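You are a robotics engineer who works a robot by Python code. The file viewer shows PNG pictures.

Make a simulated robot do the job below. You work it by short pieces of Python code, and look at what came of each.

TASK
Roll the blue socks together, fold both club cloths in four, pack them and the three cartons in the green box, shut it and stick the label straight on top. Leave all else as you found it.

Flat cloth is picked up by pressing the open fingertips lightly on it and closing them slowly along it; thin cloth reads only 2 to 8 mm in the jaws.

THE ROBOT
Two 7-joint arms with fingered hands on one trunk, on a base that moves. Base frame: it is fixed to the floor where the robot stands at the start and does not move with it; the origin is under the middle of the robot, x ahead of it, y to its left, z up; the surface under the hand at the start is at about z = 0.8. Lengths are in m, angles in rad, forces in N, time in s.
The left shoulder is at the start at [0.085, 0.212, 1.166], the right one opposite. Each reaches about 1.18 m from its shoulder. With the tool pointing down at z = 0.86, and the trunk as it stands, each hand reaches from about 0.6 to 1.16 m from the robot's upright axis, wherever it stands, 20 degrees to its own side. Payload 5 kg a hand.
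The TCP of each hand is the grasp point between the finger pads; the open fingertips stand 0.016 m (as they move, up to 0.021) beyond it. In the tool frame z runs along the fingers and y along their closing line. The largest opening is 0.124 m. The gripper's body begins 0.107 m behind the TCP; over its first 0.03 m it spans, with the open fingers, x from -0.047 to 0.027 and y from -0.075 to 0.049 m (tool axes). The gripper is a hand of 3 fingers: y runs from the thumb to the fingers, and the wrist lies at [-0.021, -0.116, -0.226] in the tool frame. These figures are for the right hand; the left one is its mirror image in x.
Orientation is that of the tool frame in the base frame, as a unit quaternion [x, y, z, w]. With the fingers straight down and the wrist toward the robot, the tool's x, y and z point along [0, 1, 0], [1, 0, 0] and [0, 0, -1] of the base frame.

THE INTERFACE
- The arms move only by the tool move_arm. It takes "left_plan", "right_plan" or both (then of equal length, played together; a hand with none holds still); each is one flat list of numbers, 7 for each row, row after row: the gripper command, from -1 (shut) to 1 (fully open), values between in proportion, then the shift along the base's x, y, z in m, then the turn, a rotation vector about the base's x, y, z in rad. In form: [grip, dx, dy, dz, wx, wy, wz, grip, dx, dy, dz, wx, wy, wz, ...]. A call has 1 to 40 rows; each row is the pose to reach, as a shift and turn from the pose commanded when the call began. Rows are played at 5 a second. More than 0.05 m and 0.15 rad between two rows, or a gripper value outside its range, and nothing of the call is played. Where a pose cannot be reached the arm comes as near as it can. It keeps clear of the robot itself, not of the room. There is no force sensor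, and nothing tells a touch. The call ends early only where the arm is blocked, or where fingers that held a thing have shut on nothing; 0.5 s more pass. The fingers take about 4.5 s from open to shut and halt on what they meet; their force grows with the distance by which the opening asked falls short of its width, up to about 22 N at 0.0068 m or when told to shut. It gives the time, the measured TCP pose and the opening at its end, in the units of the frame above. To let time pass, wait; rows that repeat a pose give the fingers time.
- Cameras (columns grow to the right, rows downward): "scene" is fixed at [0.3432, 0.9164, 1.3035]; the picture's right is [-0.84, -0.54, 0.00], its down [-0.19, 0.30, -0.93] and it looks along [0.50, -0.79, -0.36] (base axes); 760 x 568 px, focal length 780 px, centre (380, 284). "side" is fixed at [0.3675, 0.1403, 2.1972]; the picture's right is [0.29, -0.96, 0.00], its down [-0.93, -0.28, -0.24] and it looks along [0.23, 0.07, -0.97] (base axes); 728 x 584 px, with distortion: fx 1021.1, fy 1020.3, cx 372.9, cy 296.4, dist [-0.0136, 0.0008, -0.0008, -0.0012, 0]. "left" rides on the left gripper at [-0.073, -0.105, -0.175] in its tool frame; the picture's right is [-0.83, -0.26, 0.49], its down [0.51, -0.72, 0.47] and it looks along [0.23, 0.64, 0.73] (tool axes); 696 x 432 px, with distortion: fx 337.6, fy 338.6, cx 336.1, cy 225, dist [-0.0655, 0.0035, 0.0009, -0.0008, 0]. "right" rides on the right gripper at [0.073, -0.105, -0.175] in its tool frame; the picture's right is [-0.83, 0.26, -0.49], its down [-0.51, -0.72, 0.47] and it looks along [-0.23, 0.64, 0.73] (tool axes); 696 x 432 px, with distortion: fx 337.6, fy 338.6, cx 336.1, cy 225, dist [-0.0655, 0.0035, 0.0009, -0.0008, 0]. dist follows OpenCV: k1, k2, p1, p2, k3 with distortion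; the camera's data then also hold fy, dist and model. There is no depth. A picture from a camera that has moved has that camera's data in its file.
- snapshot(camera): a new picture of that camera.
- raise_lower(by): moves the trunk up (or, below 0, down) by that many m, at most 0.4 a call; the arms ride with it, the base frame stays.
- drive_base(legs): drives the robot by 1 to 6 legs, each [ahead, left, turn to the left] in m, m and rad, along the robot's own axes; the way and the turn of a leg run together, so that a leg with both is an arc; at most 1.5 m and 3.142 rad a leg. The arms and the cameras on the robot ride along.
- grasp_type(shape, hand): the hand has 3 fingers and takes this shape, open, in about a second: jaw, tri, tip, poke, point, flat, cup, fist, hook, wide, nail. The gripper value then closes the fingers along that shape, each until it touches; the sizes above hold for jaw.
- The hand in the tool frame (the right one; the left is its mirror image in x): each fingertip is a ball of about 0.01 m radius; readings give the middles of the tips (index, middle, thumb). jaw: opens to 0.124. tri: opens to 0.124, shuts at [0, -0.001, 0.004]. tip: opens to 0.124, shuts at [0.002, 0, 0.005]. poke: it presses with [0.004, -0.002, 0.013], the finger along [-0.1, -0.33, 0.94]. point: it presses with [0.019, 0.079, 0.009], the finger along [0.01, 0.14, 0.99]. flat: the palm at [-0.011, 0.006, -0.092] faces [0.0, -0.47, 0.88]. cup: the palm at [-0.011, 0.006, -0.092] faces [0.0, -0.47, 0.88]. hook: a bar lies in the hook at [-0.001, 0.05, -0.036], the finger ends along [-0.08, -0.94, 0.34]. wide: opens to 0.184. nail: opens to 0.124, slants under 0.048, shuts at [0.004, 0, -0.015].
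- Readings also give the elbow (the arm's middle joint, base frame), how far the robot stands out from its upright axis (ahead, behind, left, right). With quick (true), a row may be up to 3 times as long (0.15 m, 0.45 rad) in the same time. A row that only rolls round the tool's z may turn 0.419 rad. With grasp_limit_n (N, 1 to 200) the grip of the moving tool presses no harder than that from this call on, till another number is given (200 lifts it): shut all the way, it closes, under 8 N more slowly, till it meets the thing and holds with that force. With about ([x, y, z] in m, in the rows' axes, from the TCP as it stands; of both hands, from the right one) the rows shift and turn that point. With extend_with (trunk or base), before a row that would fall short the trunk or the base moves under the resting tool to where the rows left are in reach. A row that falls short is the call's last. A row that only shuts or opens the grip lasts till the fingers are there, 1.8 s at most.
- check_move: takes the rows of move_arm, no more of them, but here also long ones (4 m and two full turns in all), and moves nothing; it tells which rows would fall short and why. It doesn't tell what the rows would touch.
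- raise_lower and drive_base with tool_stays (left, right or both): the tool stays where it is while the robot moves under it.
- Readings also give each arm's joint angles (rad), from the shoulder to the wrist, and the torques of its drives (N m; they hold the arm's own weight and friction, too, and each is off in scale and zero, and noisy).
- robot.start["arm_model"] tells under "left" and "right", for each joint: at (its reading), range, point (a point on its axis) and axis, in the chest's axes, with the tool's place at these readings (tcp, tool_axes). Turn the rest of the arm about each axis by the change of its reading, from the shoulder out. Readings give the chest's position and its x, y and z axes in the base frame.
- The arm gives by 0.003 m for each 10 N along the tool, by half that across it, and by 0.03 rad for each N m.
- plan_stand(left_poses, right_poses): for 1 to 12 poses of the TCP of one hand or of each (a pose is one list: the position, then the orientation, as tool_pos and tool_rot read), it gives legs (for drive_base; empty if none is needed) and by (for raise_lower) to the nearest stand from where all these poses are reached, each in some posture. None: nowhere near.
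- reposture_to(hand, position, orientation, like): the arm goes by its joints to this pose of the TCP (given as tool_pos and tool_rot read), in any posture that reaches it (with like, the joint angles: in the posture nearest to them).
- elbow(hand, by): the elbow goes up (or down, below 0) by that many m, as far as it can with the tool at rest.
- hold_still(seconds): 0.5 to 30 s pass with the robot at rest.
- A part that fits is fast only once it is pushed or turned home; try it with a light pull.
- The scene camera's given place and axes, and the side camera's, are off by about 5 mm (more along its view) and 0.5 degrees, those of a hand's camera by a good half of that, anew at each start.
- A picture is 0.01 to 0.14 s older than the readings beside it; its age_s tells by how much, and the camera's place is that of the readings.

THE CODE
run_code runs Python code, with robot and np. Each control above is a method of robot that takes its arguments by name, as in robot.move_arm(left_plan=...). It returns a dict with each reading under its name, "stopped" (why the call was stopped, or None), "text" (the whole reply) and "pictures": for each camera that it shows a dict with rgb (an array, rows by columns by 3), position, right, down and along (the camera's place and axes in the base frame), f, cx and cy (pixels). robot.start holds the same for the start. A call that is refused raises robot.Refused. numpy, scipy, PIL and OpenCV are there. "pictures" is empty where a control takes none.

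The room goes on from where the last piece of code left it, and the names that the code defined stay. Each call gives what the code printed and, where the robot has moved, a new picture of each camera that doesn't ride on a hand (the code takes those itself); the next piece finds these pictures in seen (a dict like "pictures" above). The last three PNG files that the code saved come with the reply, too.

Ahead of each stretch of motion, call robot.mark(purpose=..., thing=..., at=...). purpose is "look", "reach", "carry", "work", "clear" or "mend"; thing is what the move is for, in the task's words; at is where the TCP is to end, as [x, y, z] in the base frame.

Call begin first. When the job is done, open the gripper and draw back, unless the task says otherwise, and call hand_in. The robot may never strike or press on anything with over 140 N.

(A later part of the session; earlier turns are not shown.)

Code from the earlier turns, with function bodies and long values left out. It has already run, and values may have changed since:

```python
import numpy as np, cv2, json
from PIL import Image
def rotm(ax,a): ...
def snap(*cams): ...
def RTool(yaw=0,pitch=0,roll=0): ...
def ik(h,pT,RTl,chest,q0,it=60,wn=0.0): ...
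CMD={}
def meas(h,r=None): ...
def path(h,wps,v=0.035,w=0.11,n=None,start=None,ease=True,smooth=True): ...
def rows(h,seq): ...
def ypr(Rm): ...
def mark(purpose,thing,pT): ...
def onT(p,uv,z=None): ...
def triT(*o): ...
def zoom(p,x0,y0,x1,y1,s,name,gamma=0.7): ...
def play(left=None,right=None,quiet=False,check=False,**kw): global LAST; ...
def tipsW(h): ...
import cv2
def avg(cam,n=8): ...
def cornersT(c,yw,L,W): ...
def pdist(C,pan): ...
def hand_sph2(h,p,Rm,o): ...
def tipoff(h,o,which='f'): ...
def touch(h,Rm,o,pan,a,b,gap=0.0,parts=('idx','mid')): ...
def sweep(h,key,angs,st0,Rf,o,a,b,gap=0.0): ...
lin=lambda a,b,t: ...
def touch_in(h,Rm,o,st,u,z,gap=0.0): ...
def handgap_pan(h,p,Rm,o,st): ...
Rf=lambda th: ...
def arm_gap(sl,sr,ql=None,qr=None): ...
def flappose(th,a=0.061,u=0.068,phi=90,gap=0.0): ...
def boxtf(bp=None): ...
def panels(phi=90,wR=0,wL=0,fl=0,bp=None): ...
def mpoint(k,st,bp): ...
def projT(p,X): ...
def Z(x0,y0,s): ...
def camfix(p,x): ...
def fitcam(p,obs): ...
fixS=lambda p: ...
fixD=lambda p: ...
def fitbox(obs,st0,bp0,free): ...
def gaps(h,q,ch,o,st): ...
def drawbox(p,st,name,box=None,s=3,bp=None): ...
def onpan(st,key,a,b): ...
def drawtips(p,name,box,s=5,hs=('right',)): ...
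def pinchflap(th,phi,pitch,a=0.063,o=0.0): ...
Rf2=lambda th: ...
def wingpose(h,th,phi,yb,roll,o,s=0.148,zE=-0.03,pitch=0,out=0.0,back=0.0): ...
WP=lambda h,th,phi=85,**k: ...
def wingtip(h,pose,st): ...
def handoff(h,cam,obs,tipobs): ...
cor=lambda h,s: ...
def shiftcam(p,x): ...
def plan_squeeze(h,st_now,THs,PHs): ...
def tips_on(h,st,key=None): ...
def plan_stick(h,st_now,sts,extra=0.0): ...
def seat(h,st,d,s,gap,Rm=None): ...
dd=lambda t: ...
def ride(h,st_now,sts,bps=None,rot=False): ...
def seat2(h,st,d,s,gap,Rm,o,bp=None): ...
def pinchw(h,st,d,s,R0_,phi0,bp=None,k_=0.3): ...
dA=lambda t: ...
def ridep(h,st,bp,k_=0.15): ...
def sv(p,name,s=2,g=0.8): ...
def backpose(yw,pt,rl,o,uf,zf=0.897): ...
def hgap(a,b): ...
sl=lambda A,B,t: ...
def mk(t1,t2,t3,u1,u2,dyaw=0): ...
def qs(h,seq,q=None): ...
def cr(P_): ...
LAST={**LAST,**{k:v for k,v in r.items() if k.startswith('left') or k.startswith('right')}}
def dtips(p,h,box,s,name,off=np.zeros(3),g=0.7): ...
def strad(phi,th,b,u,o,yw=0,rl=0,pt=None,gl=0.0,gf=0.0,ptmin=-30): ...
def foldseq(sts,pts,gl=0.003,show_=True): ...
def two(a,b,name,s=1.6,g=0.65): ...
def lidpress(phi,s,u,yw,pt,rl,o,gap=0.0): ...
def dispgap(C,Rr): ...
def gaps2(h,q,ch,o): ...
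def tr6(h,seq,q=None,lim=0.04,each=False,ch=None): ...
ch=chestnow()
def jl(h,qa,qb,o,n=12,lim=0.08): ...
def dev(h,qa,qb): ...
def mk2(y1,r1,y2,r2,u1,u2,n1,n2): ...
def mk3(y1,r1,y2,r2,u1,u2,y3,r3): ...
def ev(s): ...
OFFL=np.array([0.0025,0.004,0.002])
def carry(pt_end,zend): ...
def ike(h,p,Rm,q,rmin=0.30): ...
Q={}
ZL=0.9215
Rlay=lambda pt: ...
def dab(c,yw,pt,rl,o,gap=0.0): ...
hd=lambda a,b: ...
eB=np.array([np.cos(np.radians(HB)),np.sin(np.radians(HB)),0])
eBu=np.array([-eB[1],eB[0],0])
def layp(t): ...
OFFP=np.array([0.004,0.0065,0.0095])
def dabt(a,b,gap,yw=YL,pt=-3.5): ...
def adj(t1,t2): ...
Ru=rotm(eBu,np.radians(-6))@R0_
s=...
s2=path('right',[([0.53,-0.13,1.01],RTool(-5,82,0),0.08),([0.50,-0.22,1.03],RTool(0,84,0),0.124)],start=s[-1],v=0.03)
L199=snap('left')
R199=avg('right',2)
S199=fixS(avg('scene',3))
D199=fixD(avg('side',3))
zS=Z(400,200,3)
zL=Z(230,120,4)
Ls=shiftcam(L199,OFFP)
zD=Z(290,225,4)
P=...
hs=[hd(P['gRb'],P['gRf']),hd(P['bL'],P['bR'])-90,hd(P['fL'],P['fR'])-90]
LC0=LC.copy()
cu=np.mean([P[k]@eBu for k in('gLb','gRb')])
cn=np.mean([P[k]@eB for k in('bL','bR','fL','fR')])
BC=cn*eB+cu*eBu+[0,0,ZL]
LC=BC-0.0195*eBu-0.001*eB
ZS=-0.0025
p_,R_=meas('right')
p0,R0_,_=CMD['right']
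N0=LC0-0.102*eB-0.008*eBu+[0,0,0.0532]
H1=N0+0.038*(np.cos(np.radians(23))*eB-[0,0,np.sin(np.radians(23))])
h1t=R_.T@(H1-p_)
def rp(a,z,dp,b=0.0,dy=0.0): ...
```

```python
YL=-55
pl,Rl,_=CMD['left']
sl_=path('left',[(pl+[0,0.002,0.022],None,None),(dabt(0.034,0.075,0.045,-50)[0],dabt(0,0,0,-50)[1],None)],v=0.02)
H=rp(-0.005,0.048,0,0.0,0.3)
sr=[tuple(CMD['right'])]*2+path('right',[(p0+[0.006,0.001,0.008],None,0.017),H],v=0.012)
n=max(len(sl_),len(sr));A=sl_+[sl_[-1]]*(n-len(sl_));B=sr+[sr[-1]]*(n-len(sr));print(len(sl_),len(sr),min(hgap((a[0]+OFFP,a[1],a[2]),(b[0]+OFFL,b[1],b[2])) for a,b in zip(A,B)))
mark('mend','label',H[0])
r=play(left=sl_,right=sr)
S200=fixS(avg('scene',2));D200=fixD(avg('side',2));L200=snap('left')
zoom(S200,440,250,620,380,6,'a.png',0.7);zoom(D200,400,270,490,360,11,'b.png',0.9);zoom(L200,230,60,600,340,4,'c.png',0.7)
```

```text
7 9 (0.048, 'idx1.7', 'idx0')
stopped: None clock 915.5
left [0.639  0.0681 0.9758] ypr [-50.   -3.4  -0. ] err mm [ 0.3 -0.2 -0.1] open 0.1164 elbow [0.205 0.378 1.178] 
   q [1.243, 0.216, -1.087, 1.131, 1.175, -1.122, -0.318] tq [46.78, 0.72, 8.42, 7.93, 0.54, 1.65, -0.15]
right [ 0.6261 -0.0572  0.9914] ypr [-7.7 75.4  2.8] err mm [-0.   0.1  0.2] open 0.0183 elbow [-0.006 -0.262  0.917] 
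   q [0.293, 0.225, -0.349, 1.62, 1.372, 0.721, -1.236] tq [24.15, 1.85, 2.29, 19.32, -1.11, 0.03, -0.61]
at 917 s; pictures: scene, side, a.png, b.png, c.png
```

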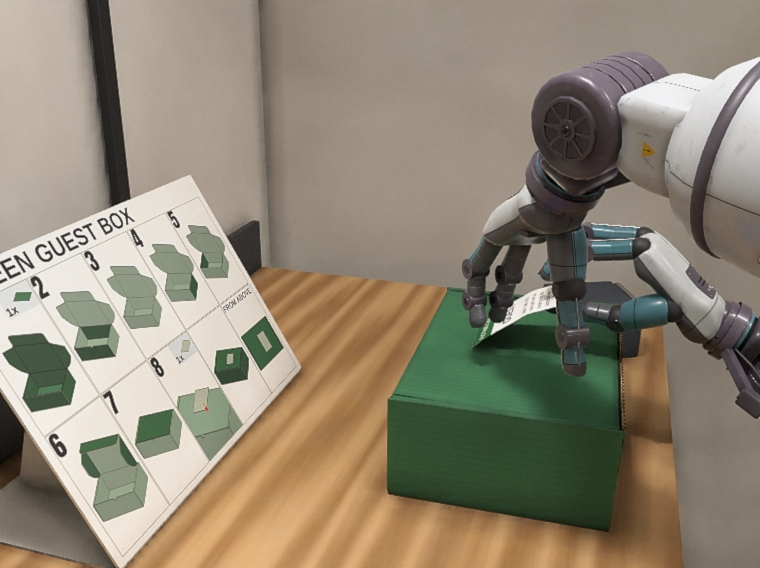

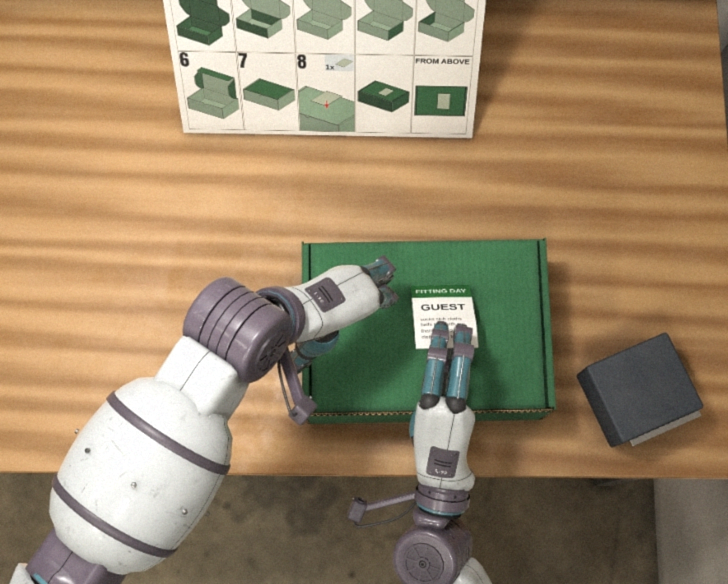

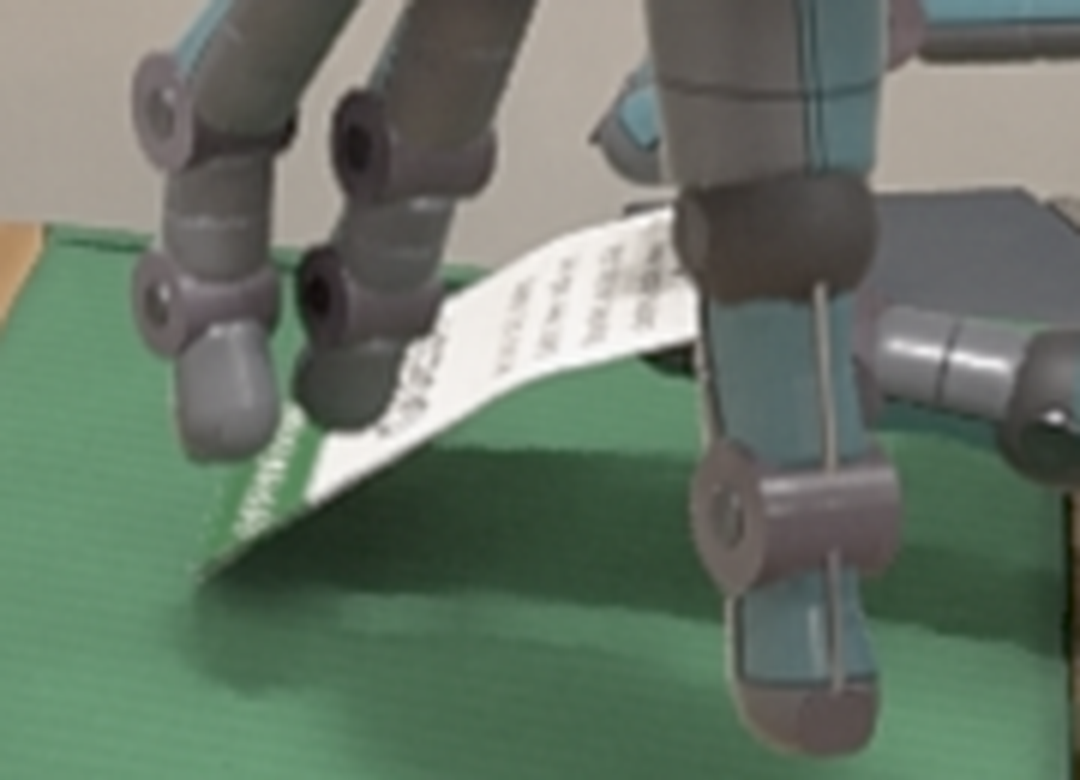

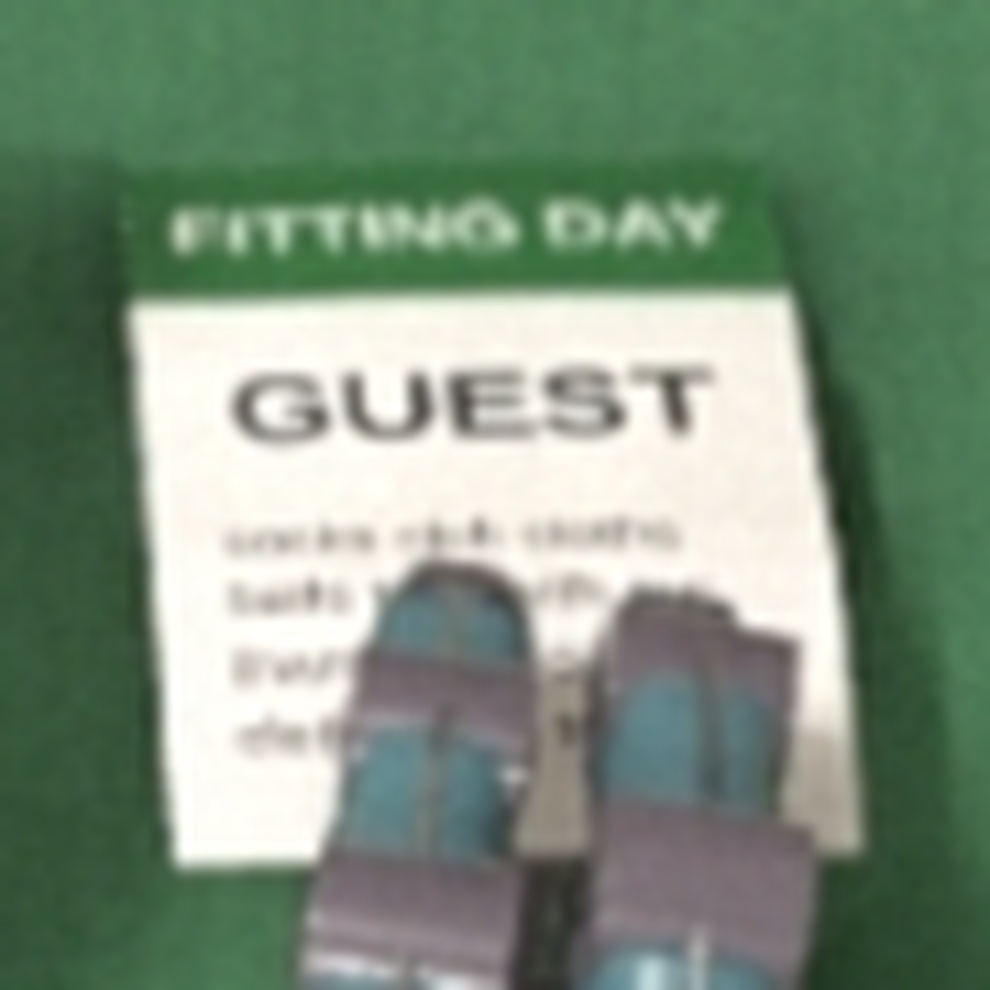

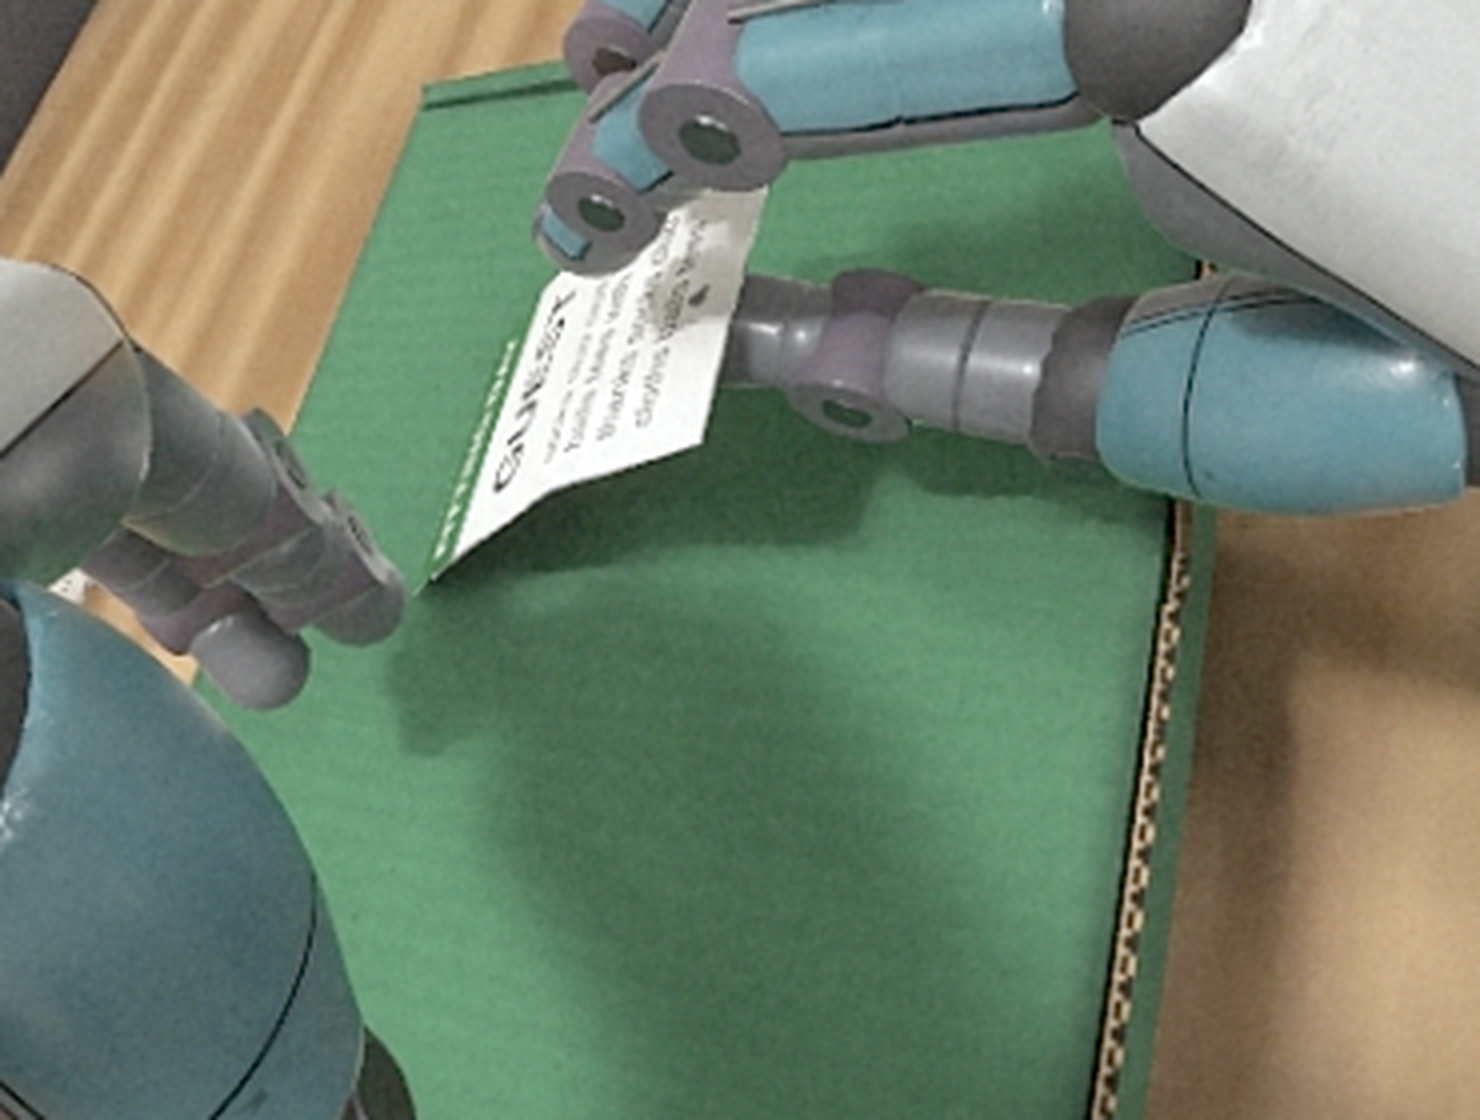

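```python
zS=Z(440,250,6);zD=Z(400,270,11);zL=Z(230,60,4);Ls=shiftcam(L200,OFFP)
for k,o in {'farL':[(S200,zS(195,583)),(D200,zD(115,170))],'hdrL':[(S200,zS(303,505)),(D200,zD(128,307))],'nearL':[(D200,zD(175,868)),(Ls,zL(702,442))]}.items():
    r_=triT(*o);X=r_[0] if isinstance(r_,tuple) else r_;d=X-LC;print(k,np.round([d@eB,d@eBu,d[2]],4),[np.round(projT(p,X)-np.array(uv),1).tolist() for p,uv in o])
sr=[]
for t in (0.1,0.22,0.35,0.48,0.61,0.74,0.86,0.95,1.0):
    z=0.048+(0.0035-0.048)*t;a=0.0527+0.0045*t-np.sqrt(0.076**2-(z+0.0015)**2);sr.append(rp(a,z,19*t,-0.0005*t,0.3))
print([np.round(x[0],3).tolist() for x in sr[::2]]);print(robot.check_move(right_plan=rows('right',sr))['text'][:80])
print(min(hgap((CMD['left'][0]+OFFP,CMD['left'][1],0.124),(b[0]+OFFL,b[1],b[2])) for b in sr))
mark('mend','label',sr[-1][0])
r=play(right=sr)
S201=fixS(avg('scene',2));D201=fixD(avg('side',2));L201=snap('left')
zoom(S201,440,250,660,400,5,'a.png',0.7);zoom(D201,400,270,490,370,10,'b.png',0.9);zoom(L201,230,60,600,340,4,'c.png',0.7)
```

```text
farL [ 0.0541  0.0393 -0.0005] [[-0.7, -0.2], [0.0, 0.6]]
hdrL [0.034  0.0389 0.0179] [[-0.0, -0.0], [0.0, 0.0]]
nearL [-0.0395  0.0375  0.0619] [[-0.3, -0.5], [1.0, -0.3]]
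[[0.624, -0.057, 0.988], [0.62, -0.058, 0.979], [0.619, -0.058, 0.969], [0.62, -0.058, 0.96], [0.621, -0.058, 0.955]]
every row is in reach
right fingertips at the last pose, as now bent (base frame
(0.05, 'idx1.3', 'idx0')
stopped: None clock 922.4
left [0.6389 0.0682 0.9755] ypr [-50.   -3.4  -0. ] err mm [ 0.2 -0.1 -0.4] open 0.1164 elbow [0.205 0.378 1.177] 
   q [1.241, 0.216, -1.087, 1.131, 1.175, -1.121, -0.318] tq [46.04, 0.56, 7.89, 8.51, 0.66, 1.69, -0.17]
right [ 0.6207 -0.0578  0.9549] ypr [-7.7 56.6 -0.4] err mm [-0.5  0.1 -0.1] open 0.018 elbow [-0.007 -0.272  0.919] 
   q [0.286, 0.244, -0.344, 1.74, 2.021, 0.709, -1.848] tq [24.09, 2.97, 2.72, 18.87, -1.42, -0.83, -0.57]
at 924 s; pictures: scene, side, a.png, b.png, c.png
```

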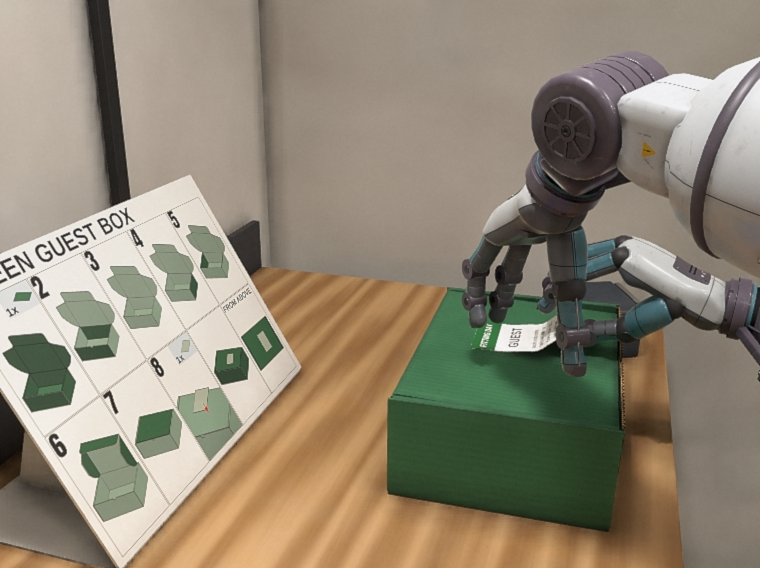

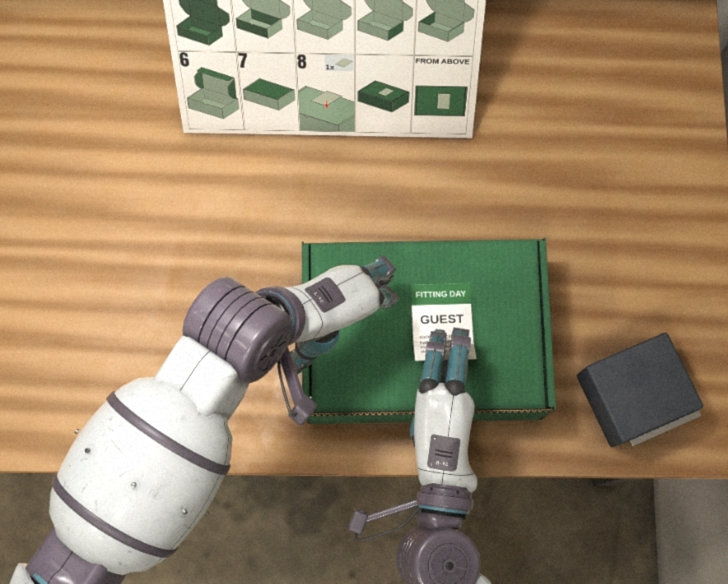

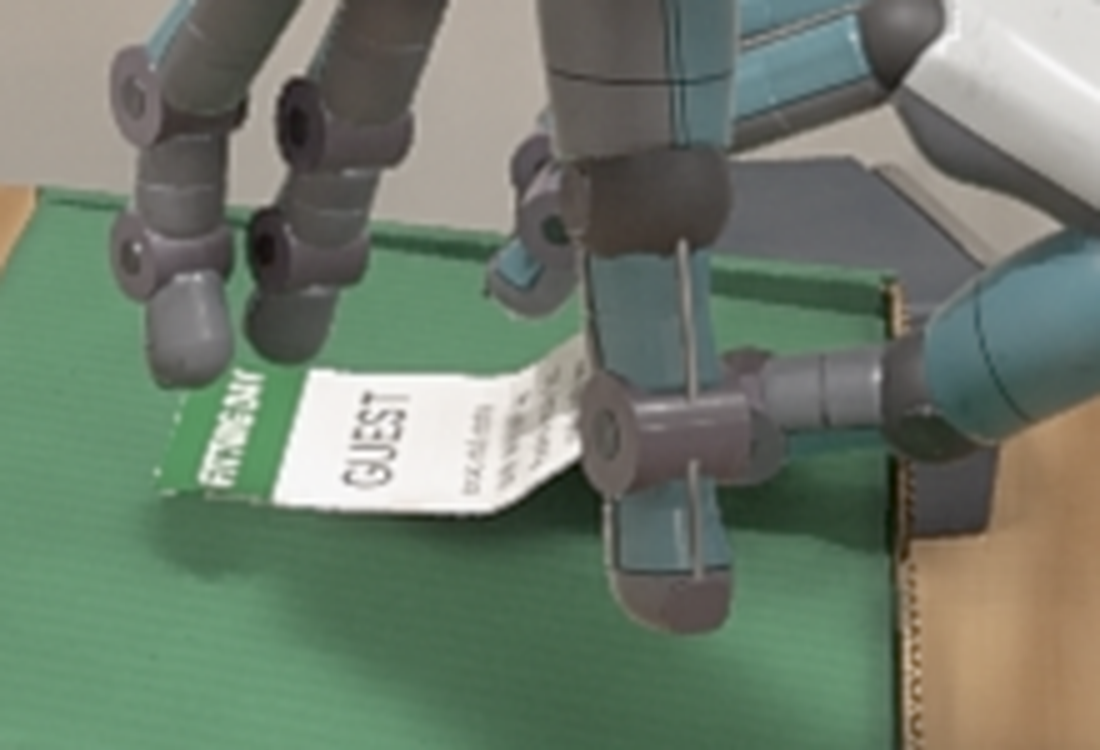

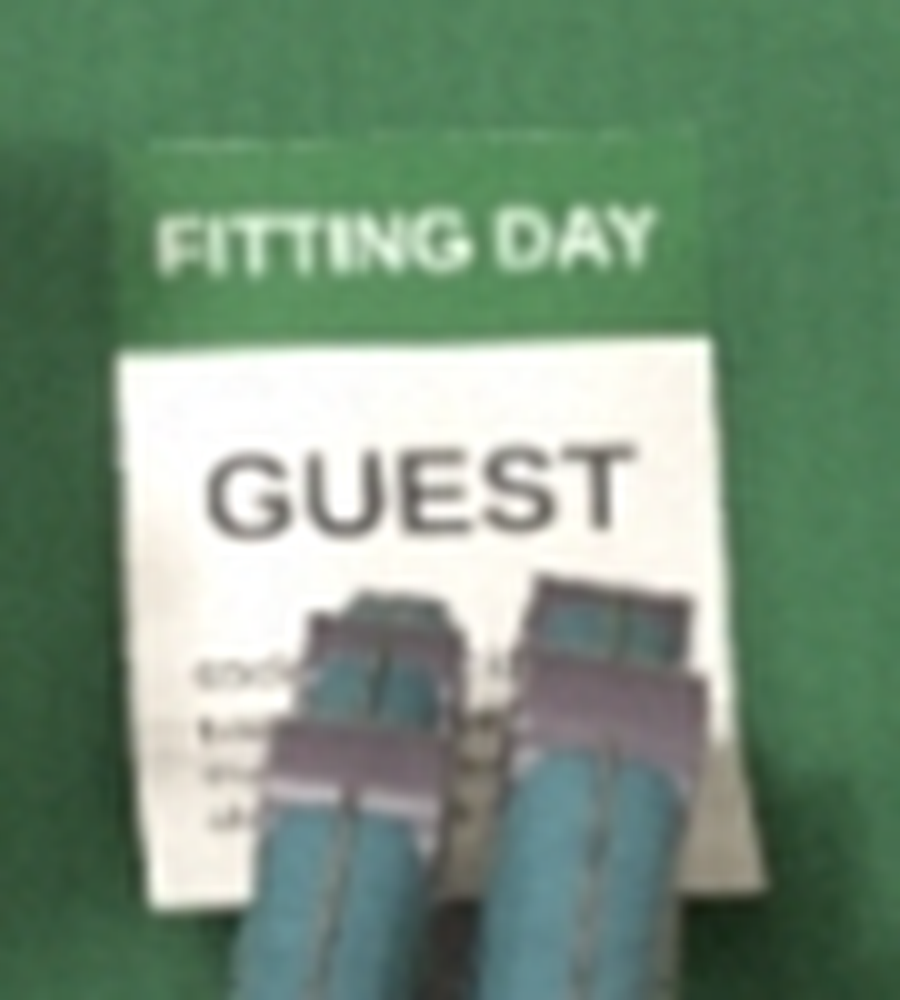

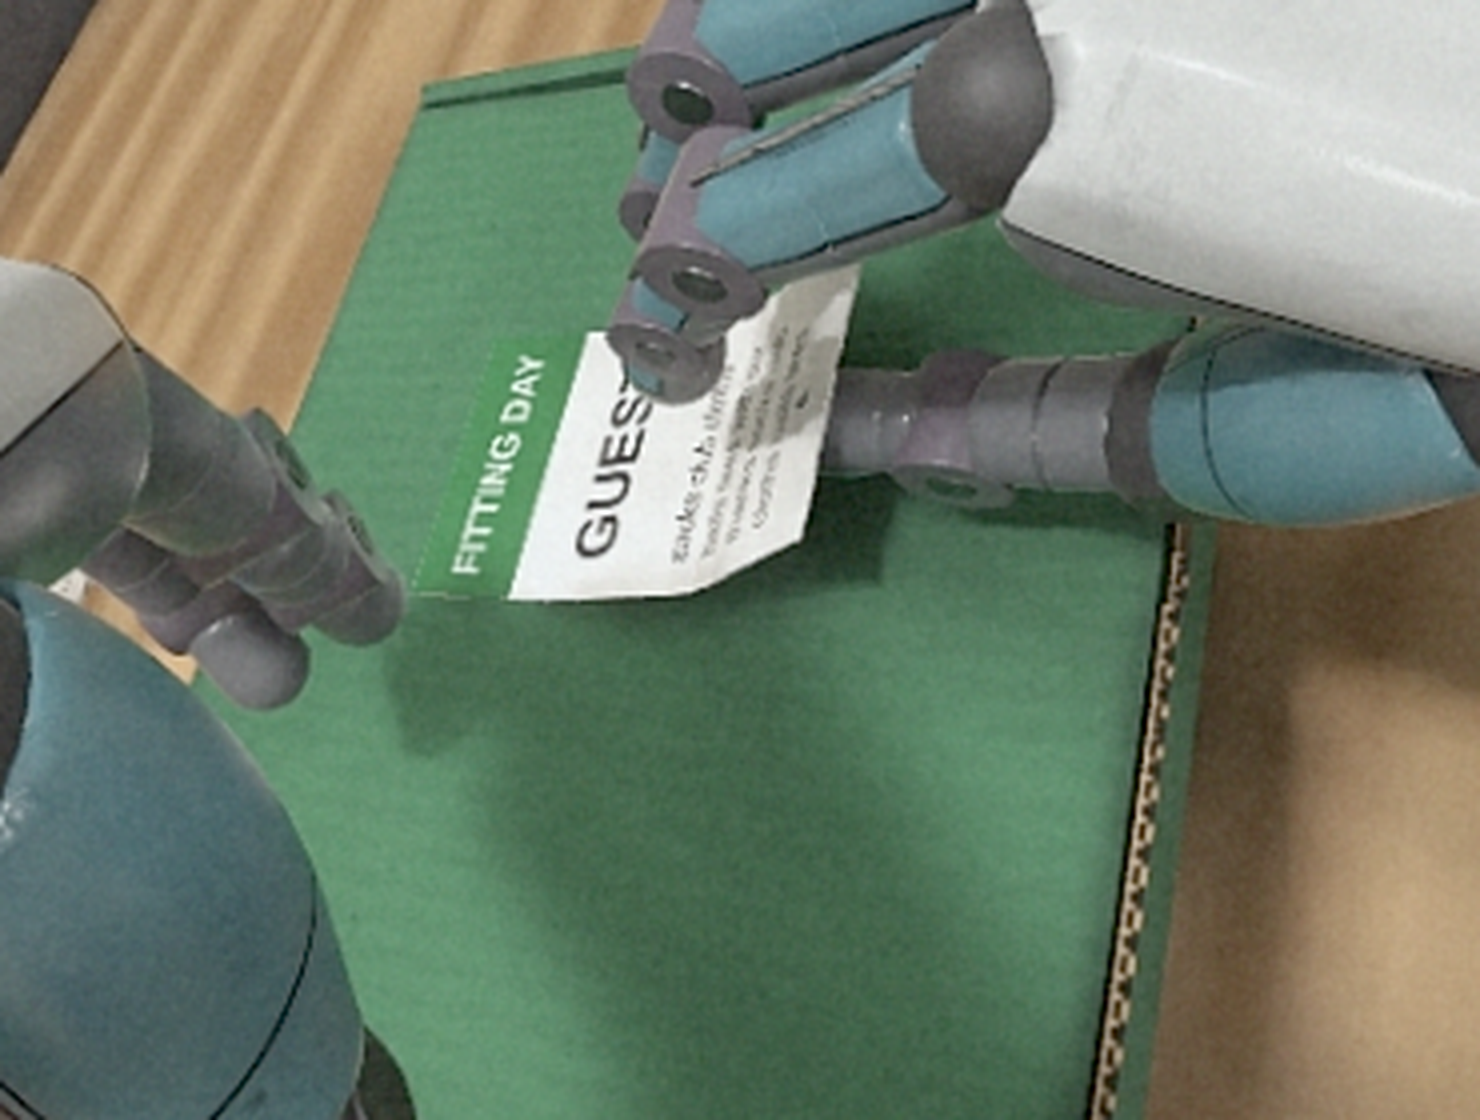

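```python
sl_=path('left',[(dabt(0.035,0.025,0.032)[0],dabt(0,0,0,-55)[1],0.124),dabt(0.035,0.001,0.012,-55)],v=0.022) if 0 else path('left',[dabt(0.035,0.028,0.033,-55),dabt(0.035,0.001,0.012,-55)],v=0.022)
n1=len(sl_);sl_+=[dabt(0.035,0.001,g,-55) for g in (0.004,-0.001,-0.005,-0.008,-0.0085,-0.0085,-0.0085)]
p0,R0_,_=CMD['right']
sr=[(p0+[0,0,-0.003*t],R0_,0.017) for t in np.linspace(1/n1,1,n1)]
print(min(hgap((a[0]+OFFP,a[1],a[2]),(sr[-1][0]+OFFL,R0_,0.017)) for a in sl_))
mark('work','label',sl_[-1][0])
r=play(left=sl_,right=sr);print(LAST['left_fingertips'])
D202=fixD(avg('side',2));L202=snap('left')
p0=CMD['right'][0]
mark('clear','label',p0-0.012*eB)
r=play(right=[(p0-d*eB,R0_,0.017) for d in (0.002,0.0045,0.007,0.0095,0.012)]);print(LAST['left_fingertips'],LAST['right_fingertips'])
S203=fixS(avg('scene',2));D203=fixD(avg('side',2));L203=snap('left')
zoom(S203,440,250,660,400,5,'a.png',0.7)
def pair(a,b,box,s,name,g=0.8):
    x0,y0,x1,y1=box;im=np.hstack([(255*(np.clip(p['rgb'],0,255)/255.)**g).astype('u1')[y0:y1,x0:x1] for p in (a,b)]);Image.fromarray(cv2.resize(im,None,fx=s,fy=s,interpolation=cv2.INTER_CUBIC)).save(name)
pair(D202,D203,(390,230,500,430),6,'b.png');pair(L202,L203,(260,140,480,340),3.4,'c.png',0.7)
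```

```text
(0.023, 'idx3.3', 'idx1')
stopped: None clock 928.1
left [ 0.6476 -0.0025  0.9294] ypr [-54.8  -1.6   0.4] err mm [ 0.9 -1.   7. ] open 0.1167 elbow [0.216 0.315 1.165] 
   q [1.216, 0.084, -1.11, 0.97, 1.19, -1.03, -0.449] tq [38.0, 0.0, 3.87, 4.18, -0.13, 0.15, -0.11]
right [ 0.6213 -0.0581  0.9528] ypr [-7.7 56.7 -0.5] err mm [ 0.1 -0.2  0.8] open 0.018 elbow [-0.007 -0.271  0.919] 
   q [0.288, 0.243, -0.344, 1.728, 2.012, 0.705, -1.836] tq [23.94, 1.86, 1.89, 19.1, -1.1, -1.01, -0.54]
[[-0.0094, 0.0709, 0.0039], [0.0146, 0.0701, 0.0053], [0.0005, -0.0719, 0.0025]]
stopped: None clock 931.4
left [ 0.6469 -0.0031  0.9289] ypr [-55.   -1.8   0.2] err mm [ 0.2 -1.6  6.5] open 0.1164 elbow [0.216 0.314 1.165] 
   q [1.218, 0.082, -1.112, 0.969, 1.192, -1.035, -0.449] tq [40.05, 0.06, 4.28, 4.78, -0.33, 0.41, -0.08]
right [ 0.6087 -0.0588  0.9524] ypr [-7.7 56.7 -0.5] err mm [-0.5 -0.6  0.4] open 0.0189 elbow [-0.017 -0.274  0.917] 
   q [0.264, 0.248, -0.346, 1.758, 2.011, 0.714, -1.84] tq [23.2, 2.97, 2.62, 19.09, -1.36, -1.03, -0.54]
[[-0.0094, 0.0709, 0.0039], [0.015, 0.072, 0.0052], [0.0005, -0.0719, 0.0025]] [[0.0085, 0.018, 0.0047], [-0.015, 0.0177, 0.0044], [-0.0005, -0.0196, 0.0039]]
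at 933 s; pictures: scene, side, a.png, b.png, c.png
```

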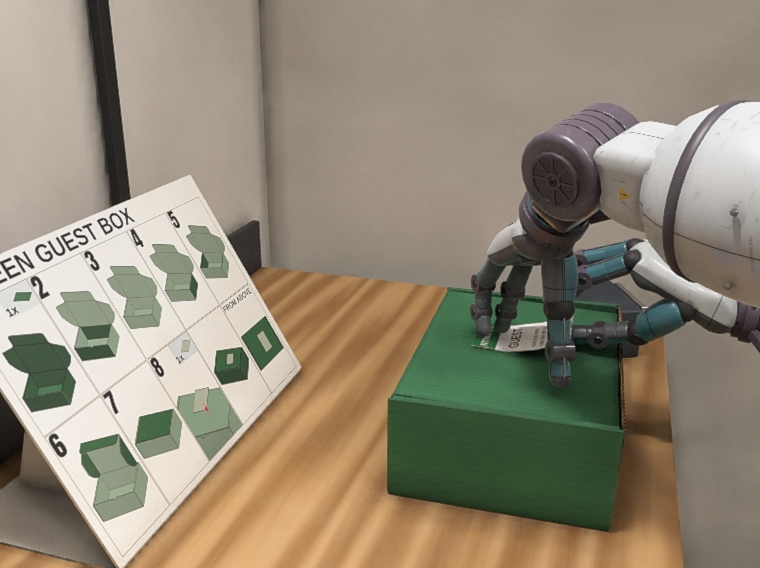

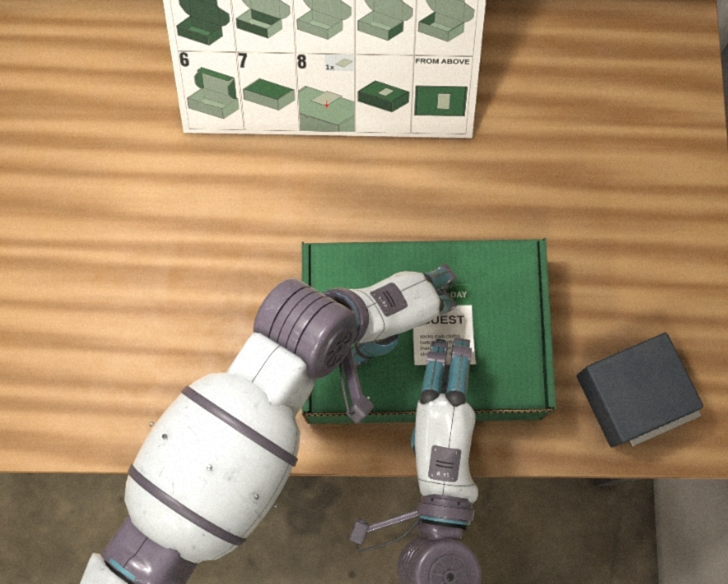

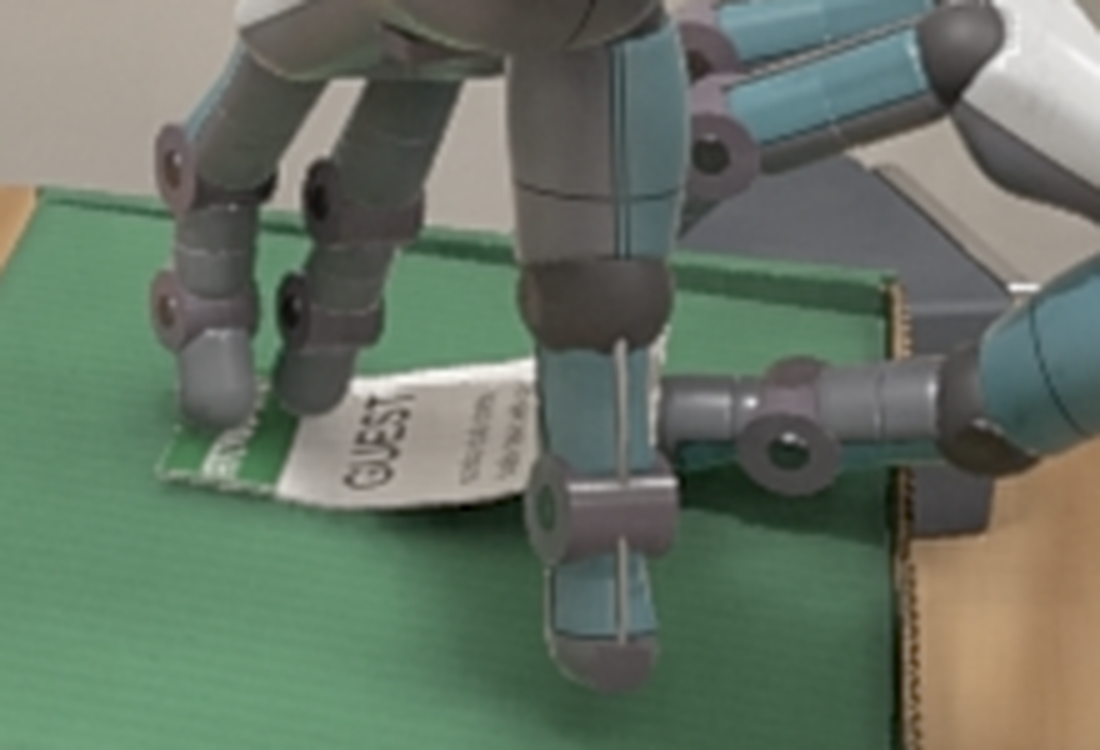

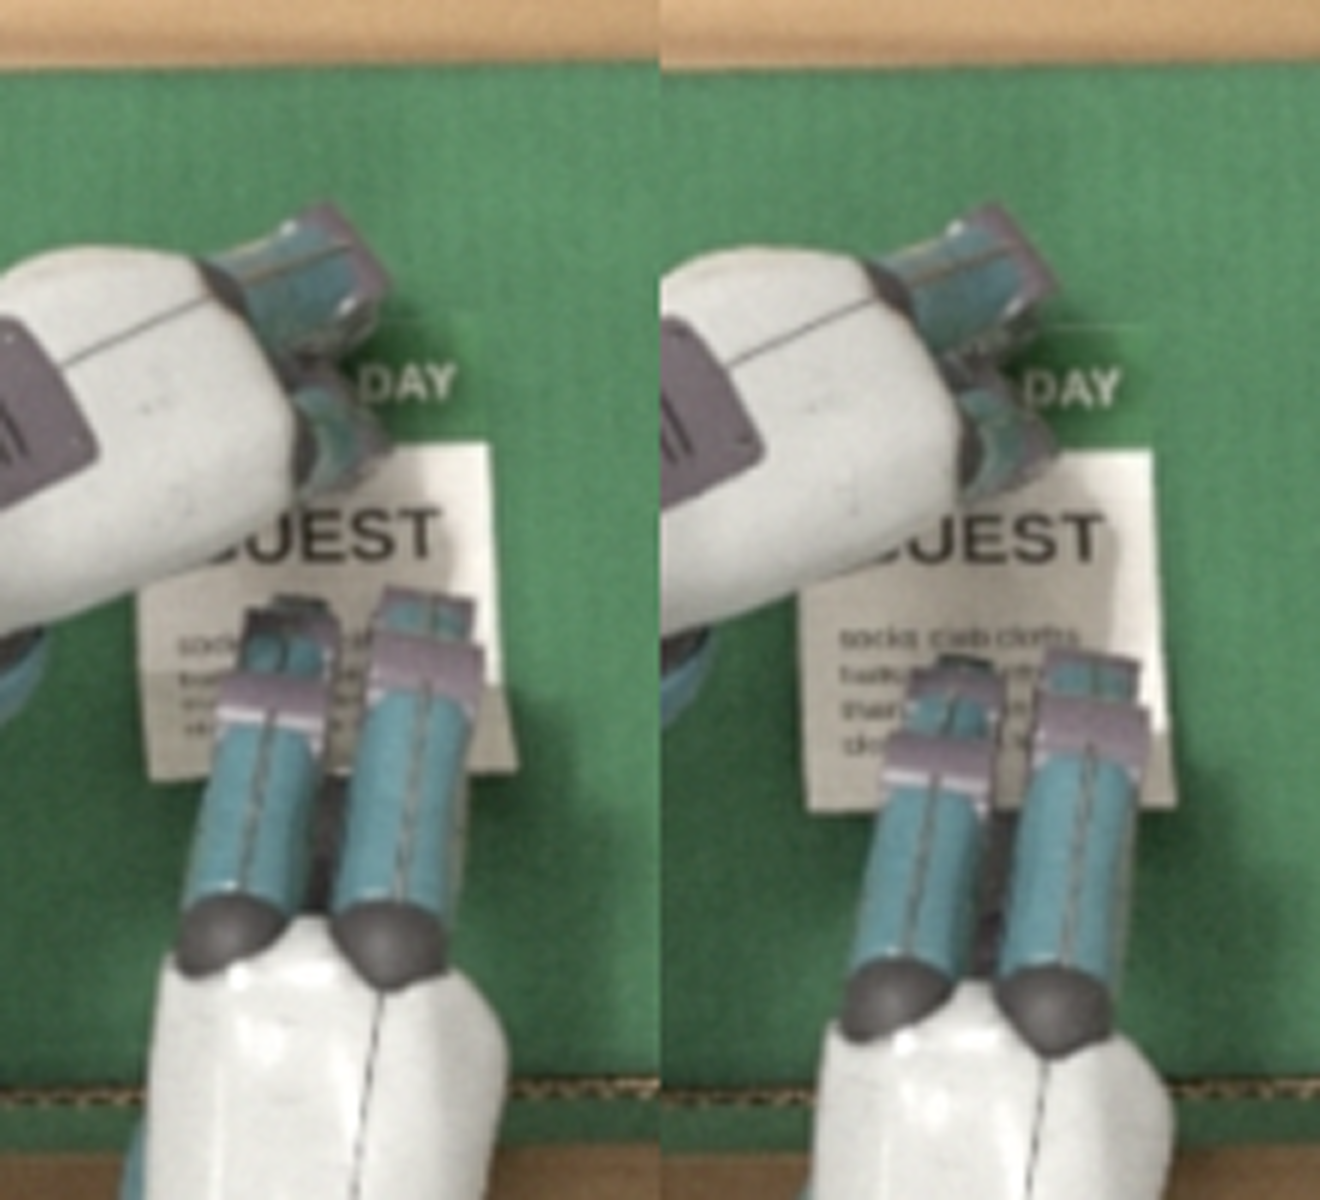

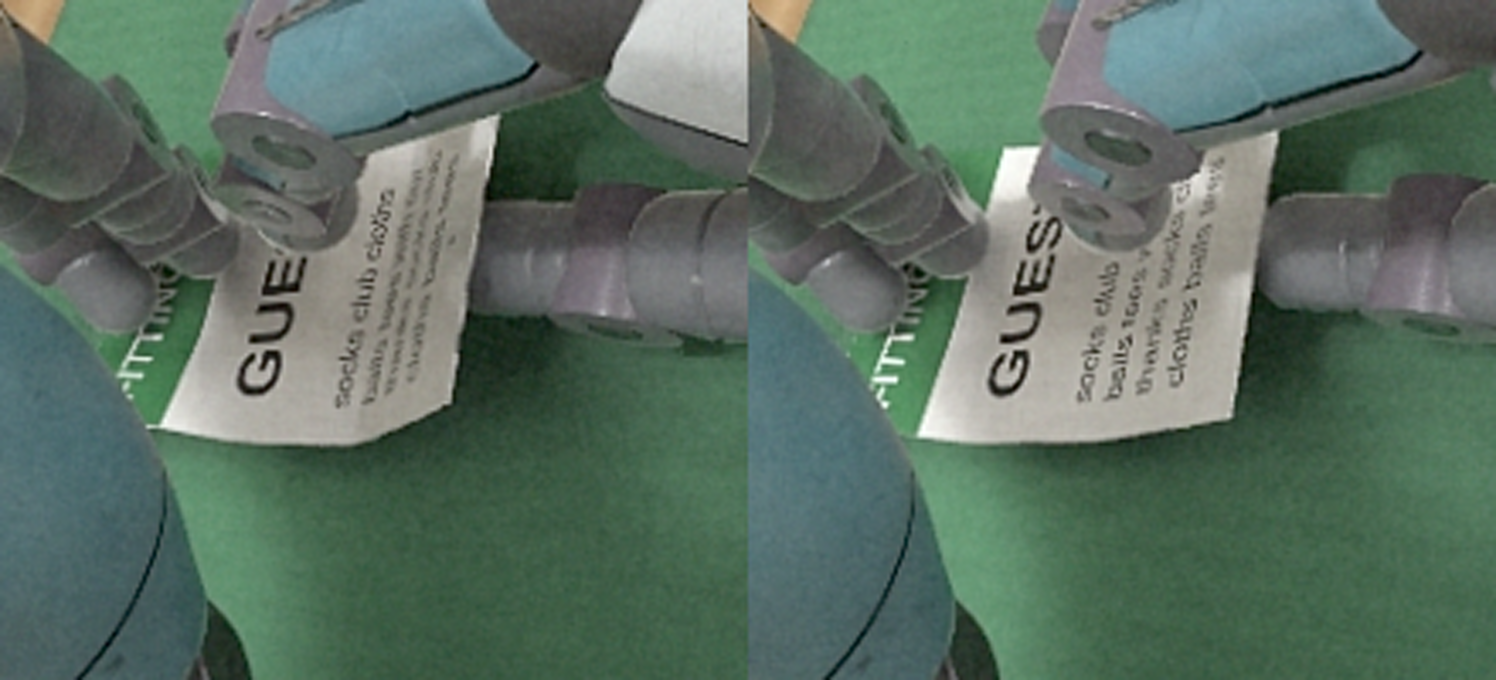

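```python
p0,R0_,_=CMD['right']
s=[(p0-d*eB+[0,0,z],R0_,0.017) for d,z in ((0.003,0),(0.007,0),(0.012,0.001),(0.018,0.003),(0.026,0.007),(0.036,0.014))]
mark('clear','label',s[-1][0])
r=play(right=s)
S204=fixS(avg('scene',2));D204=fixD(avg('side',3));L204=snap('left')
zoom(S204,440,250,660,400,5,'a.png',0.7);zoom(D204,400,270,490,390,9,'b.png',0.9);zoom(L204,260,140,480,340,5,'c.png',0.7)
```

```text
stopped: None clock 935.2
left [ 0.6473 -0.0033  0.9288] ypr [-55.   -1.8   0.2] err mm [ 0.6 -1.8  6.4] open 0.1164 elbow [0.216 0.314 1.165] 
   q [1.218, 0.08, -1.112, 0.965, 1.192, -1.033, -0.45] tq [37.78, 0.8, 3.23, 4.63, -0.52, 0.32, -0.12]
right [ 0.5727 -0.0593  0.9664] ypr [-7.7 56.7 -0.5] err mm [-0.5 -0.   0.4] open 0.0189 elbow [-0.043 -0.285  0.914] 
   q [0.204, 0.262, -0.353, 1.862, 2.037, 0.75, -1.89] tq [19.87, 2.53, 2.43, 18.37, -1.42, -0.92, -0.58]
at 937 s; pictures: scene, side, a.png, b.png, c.png
```

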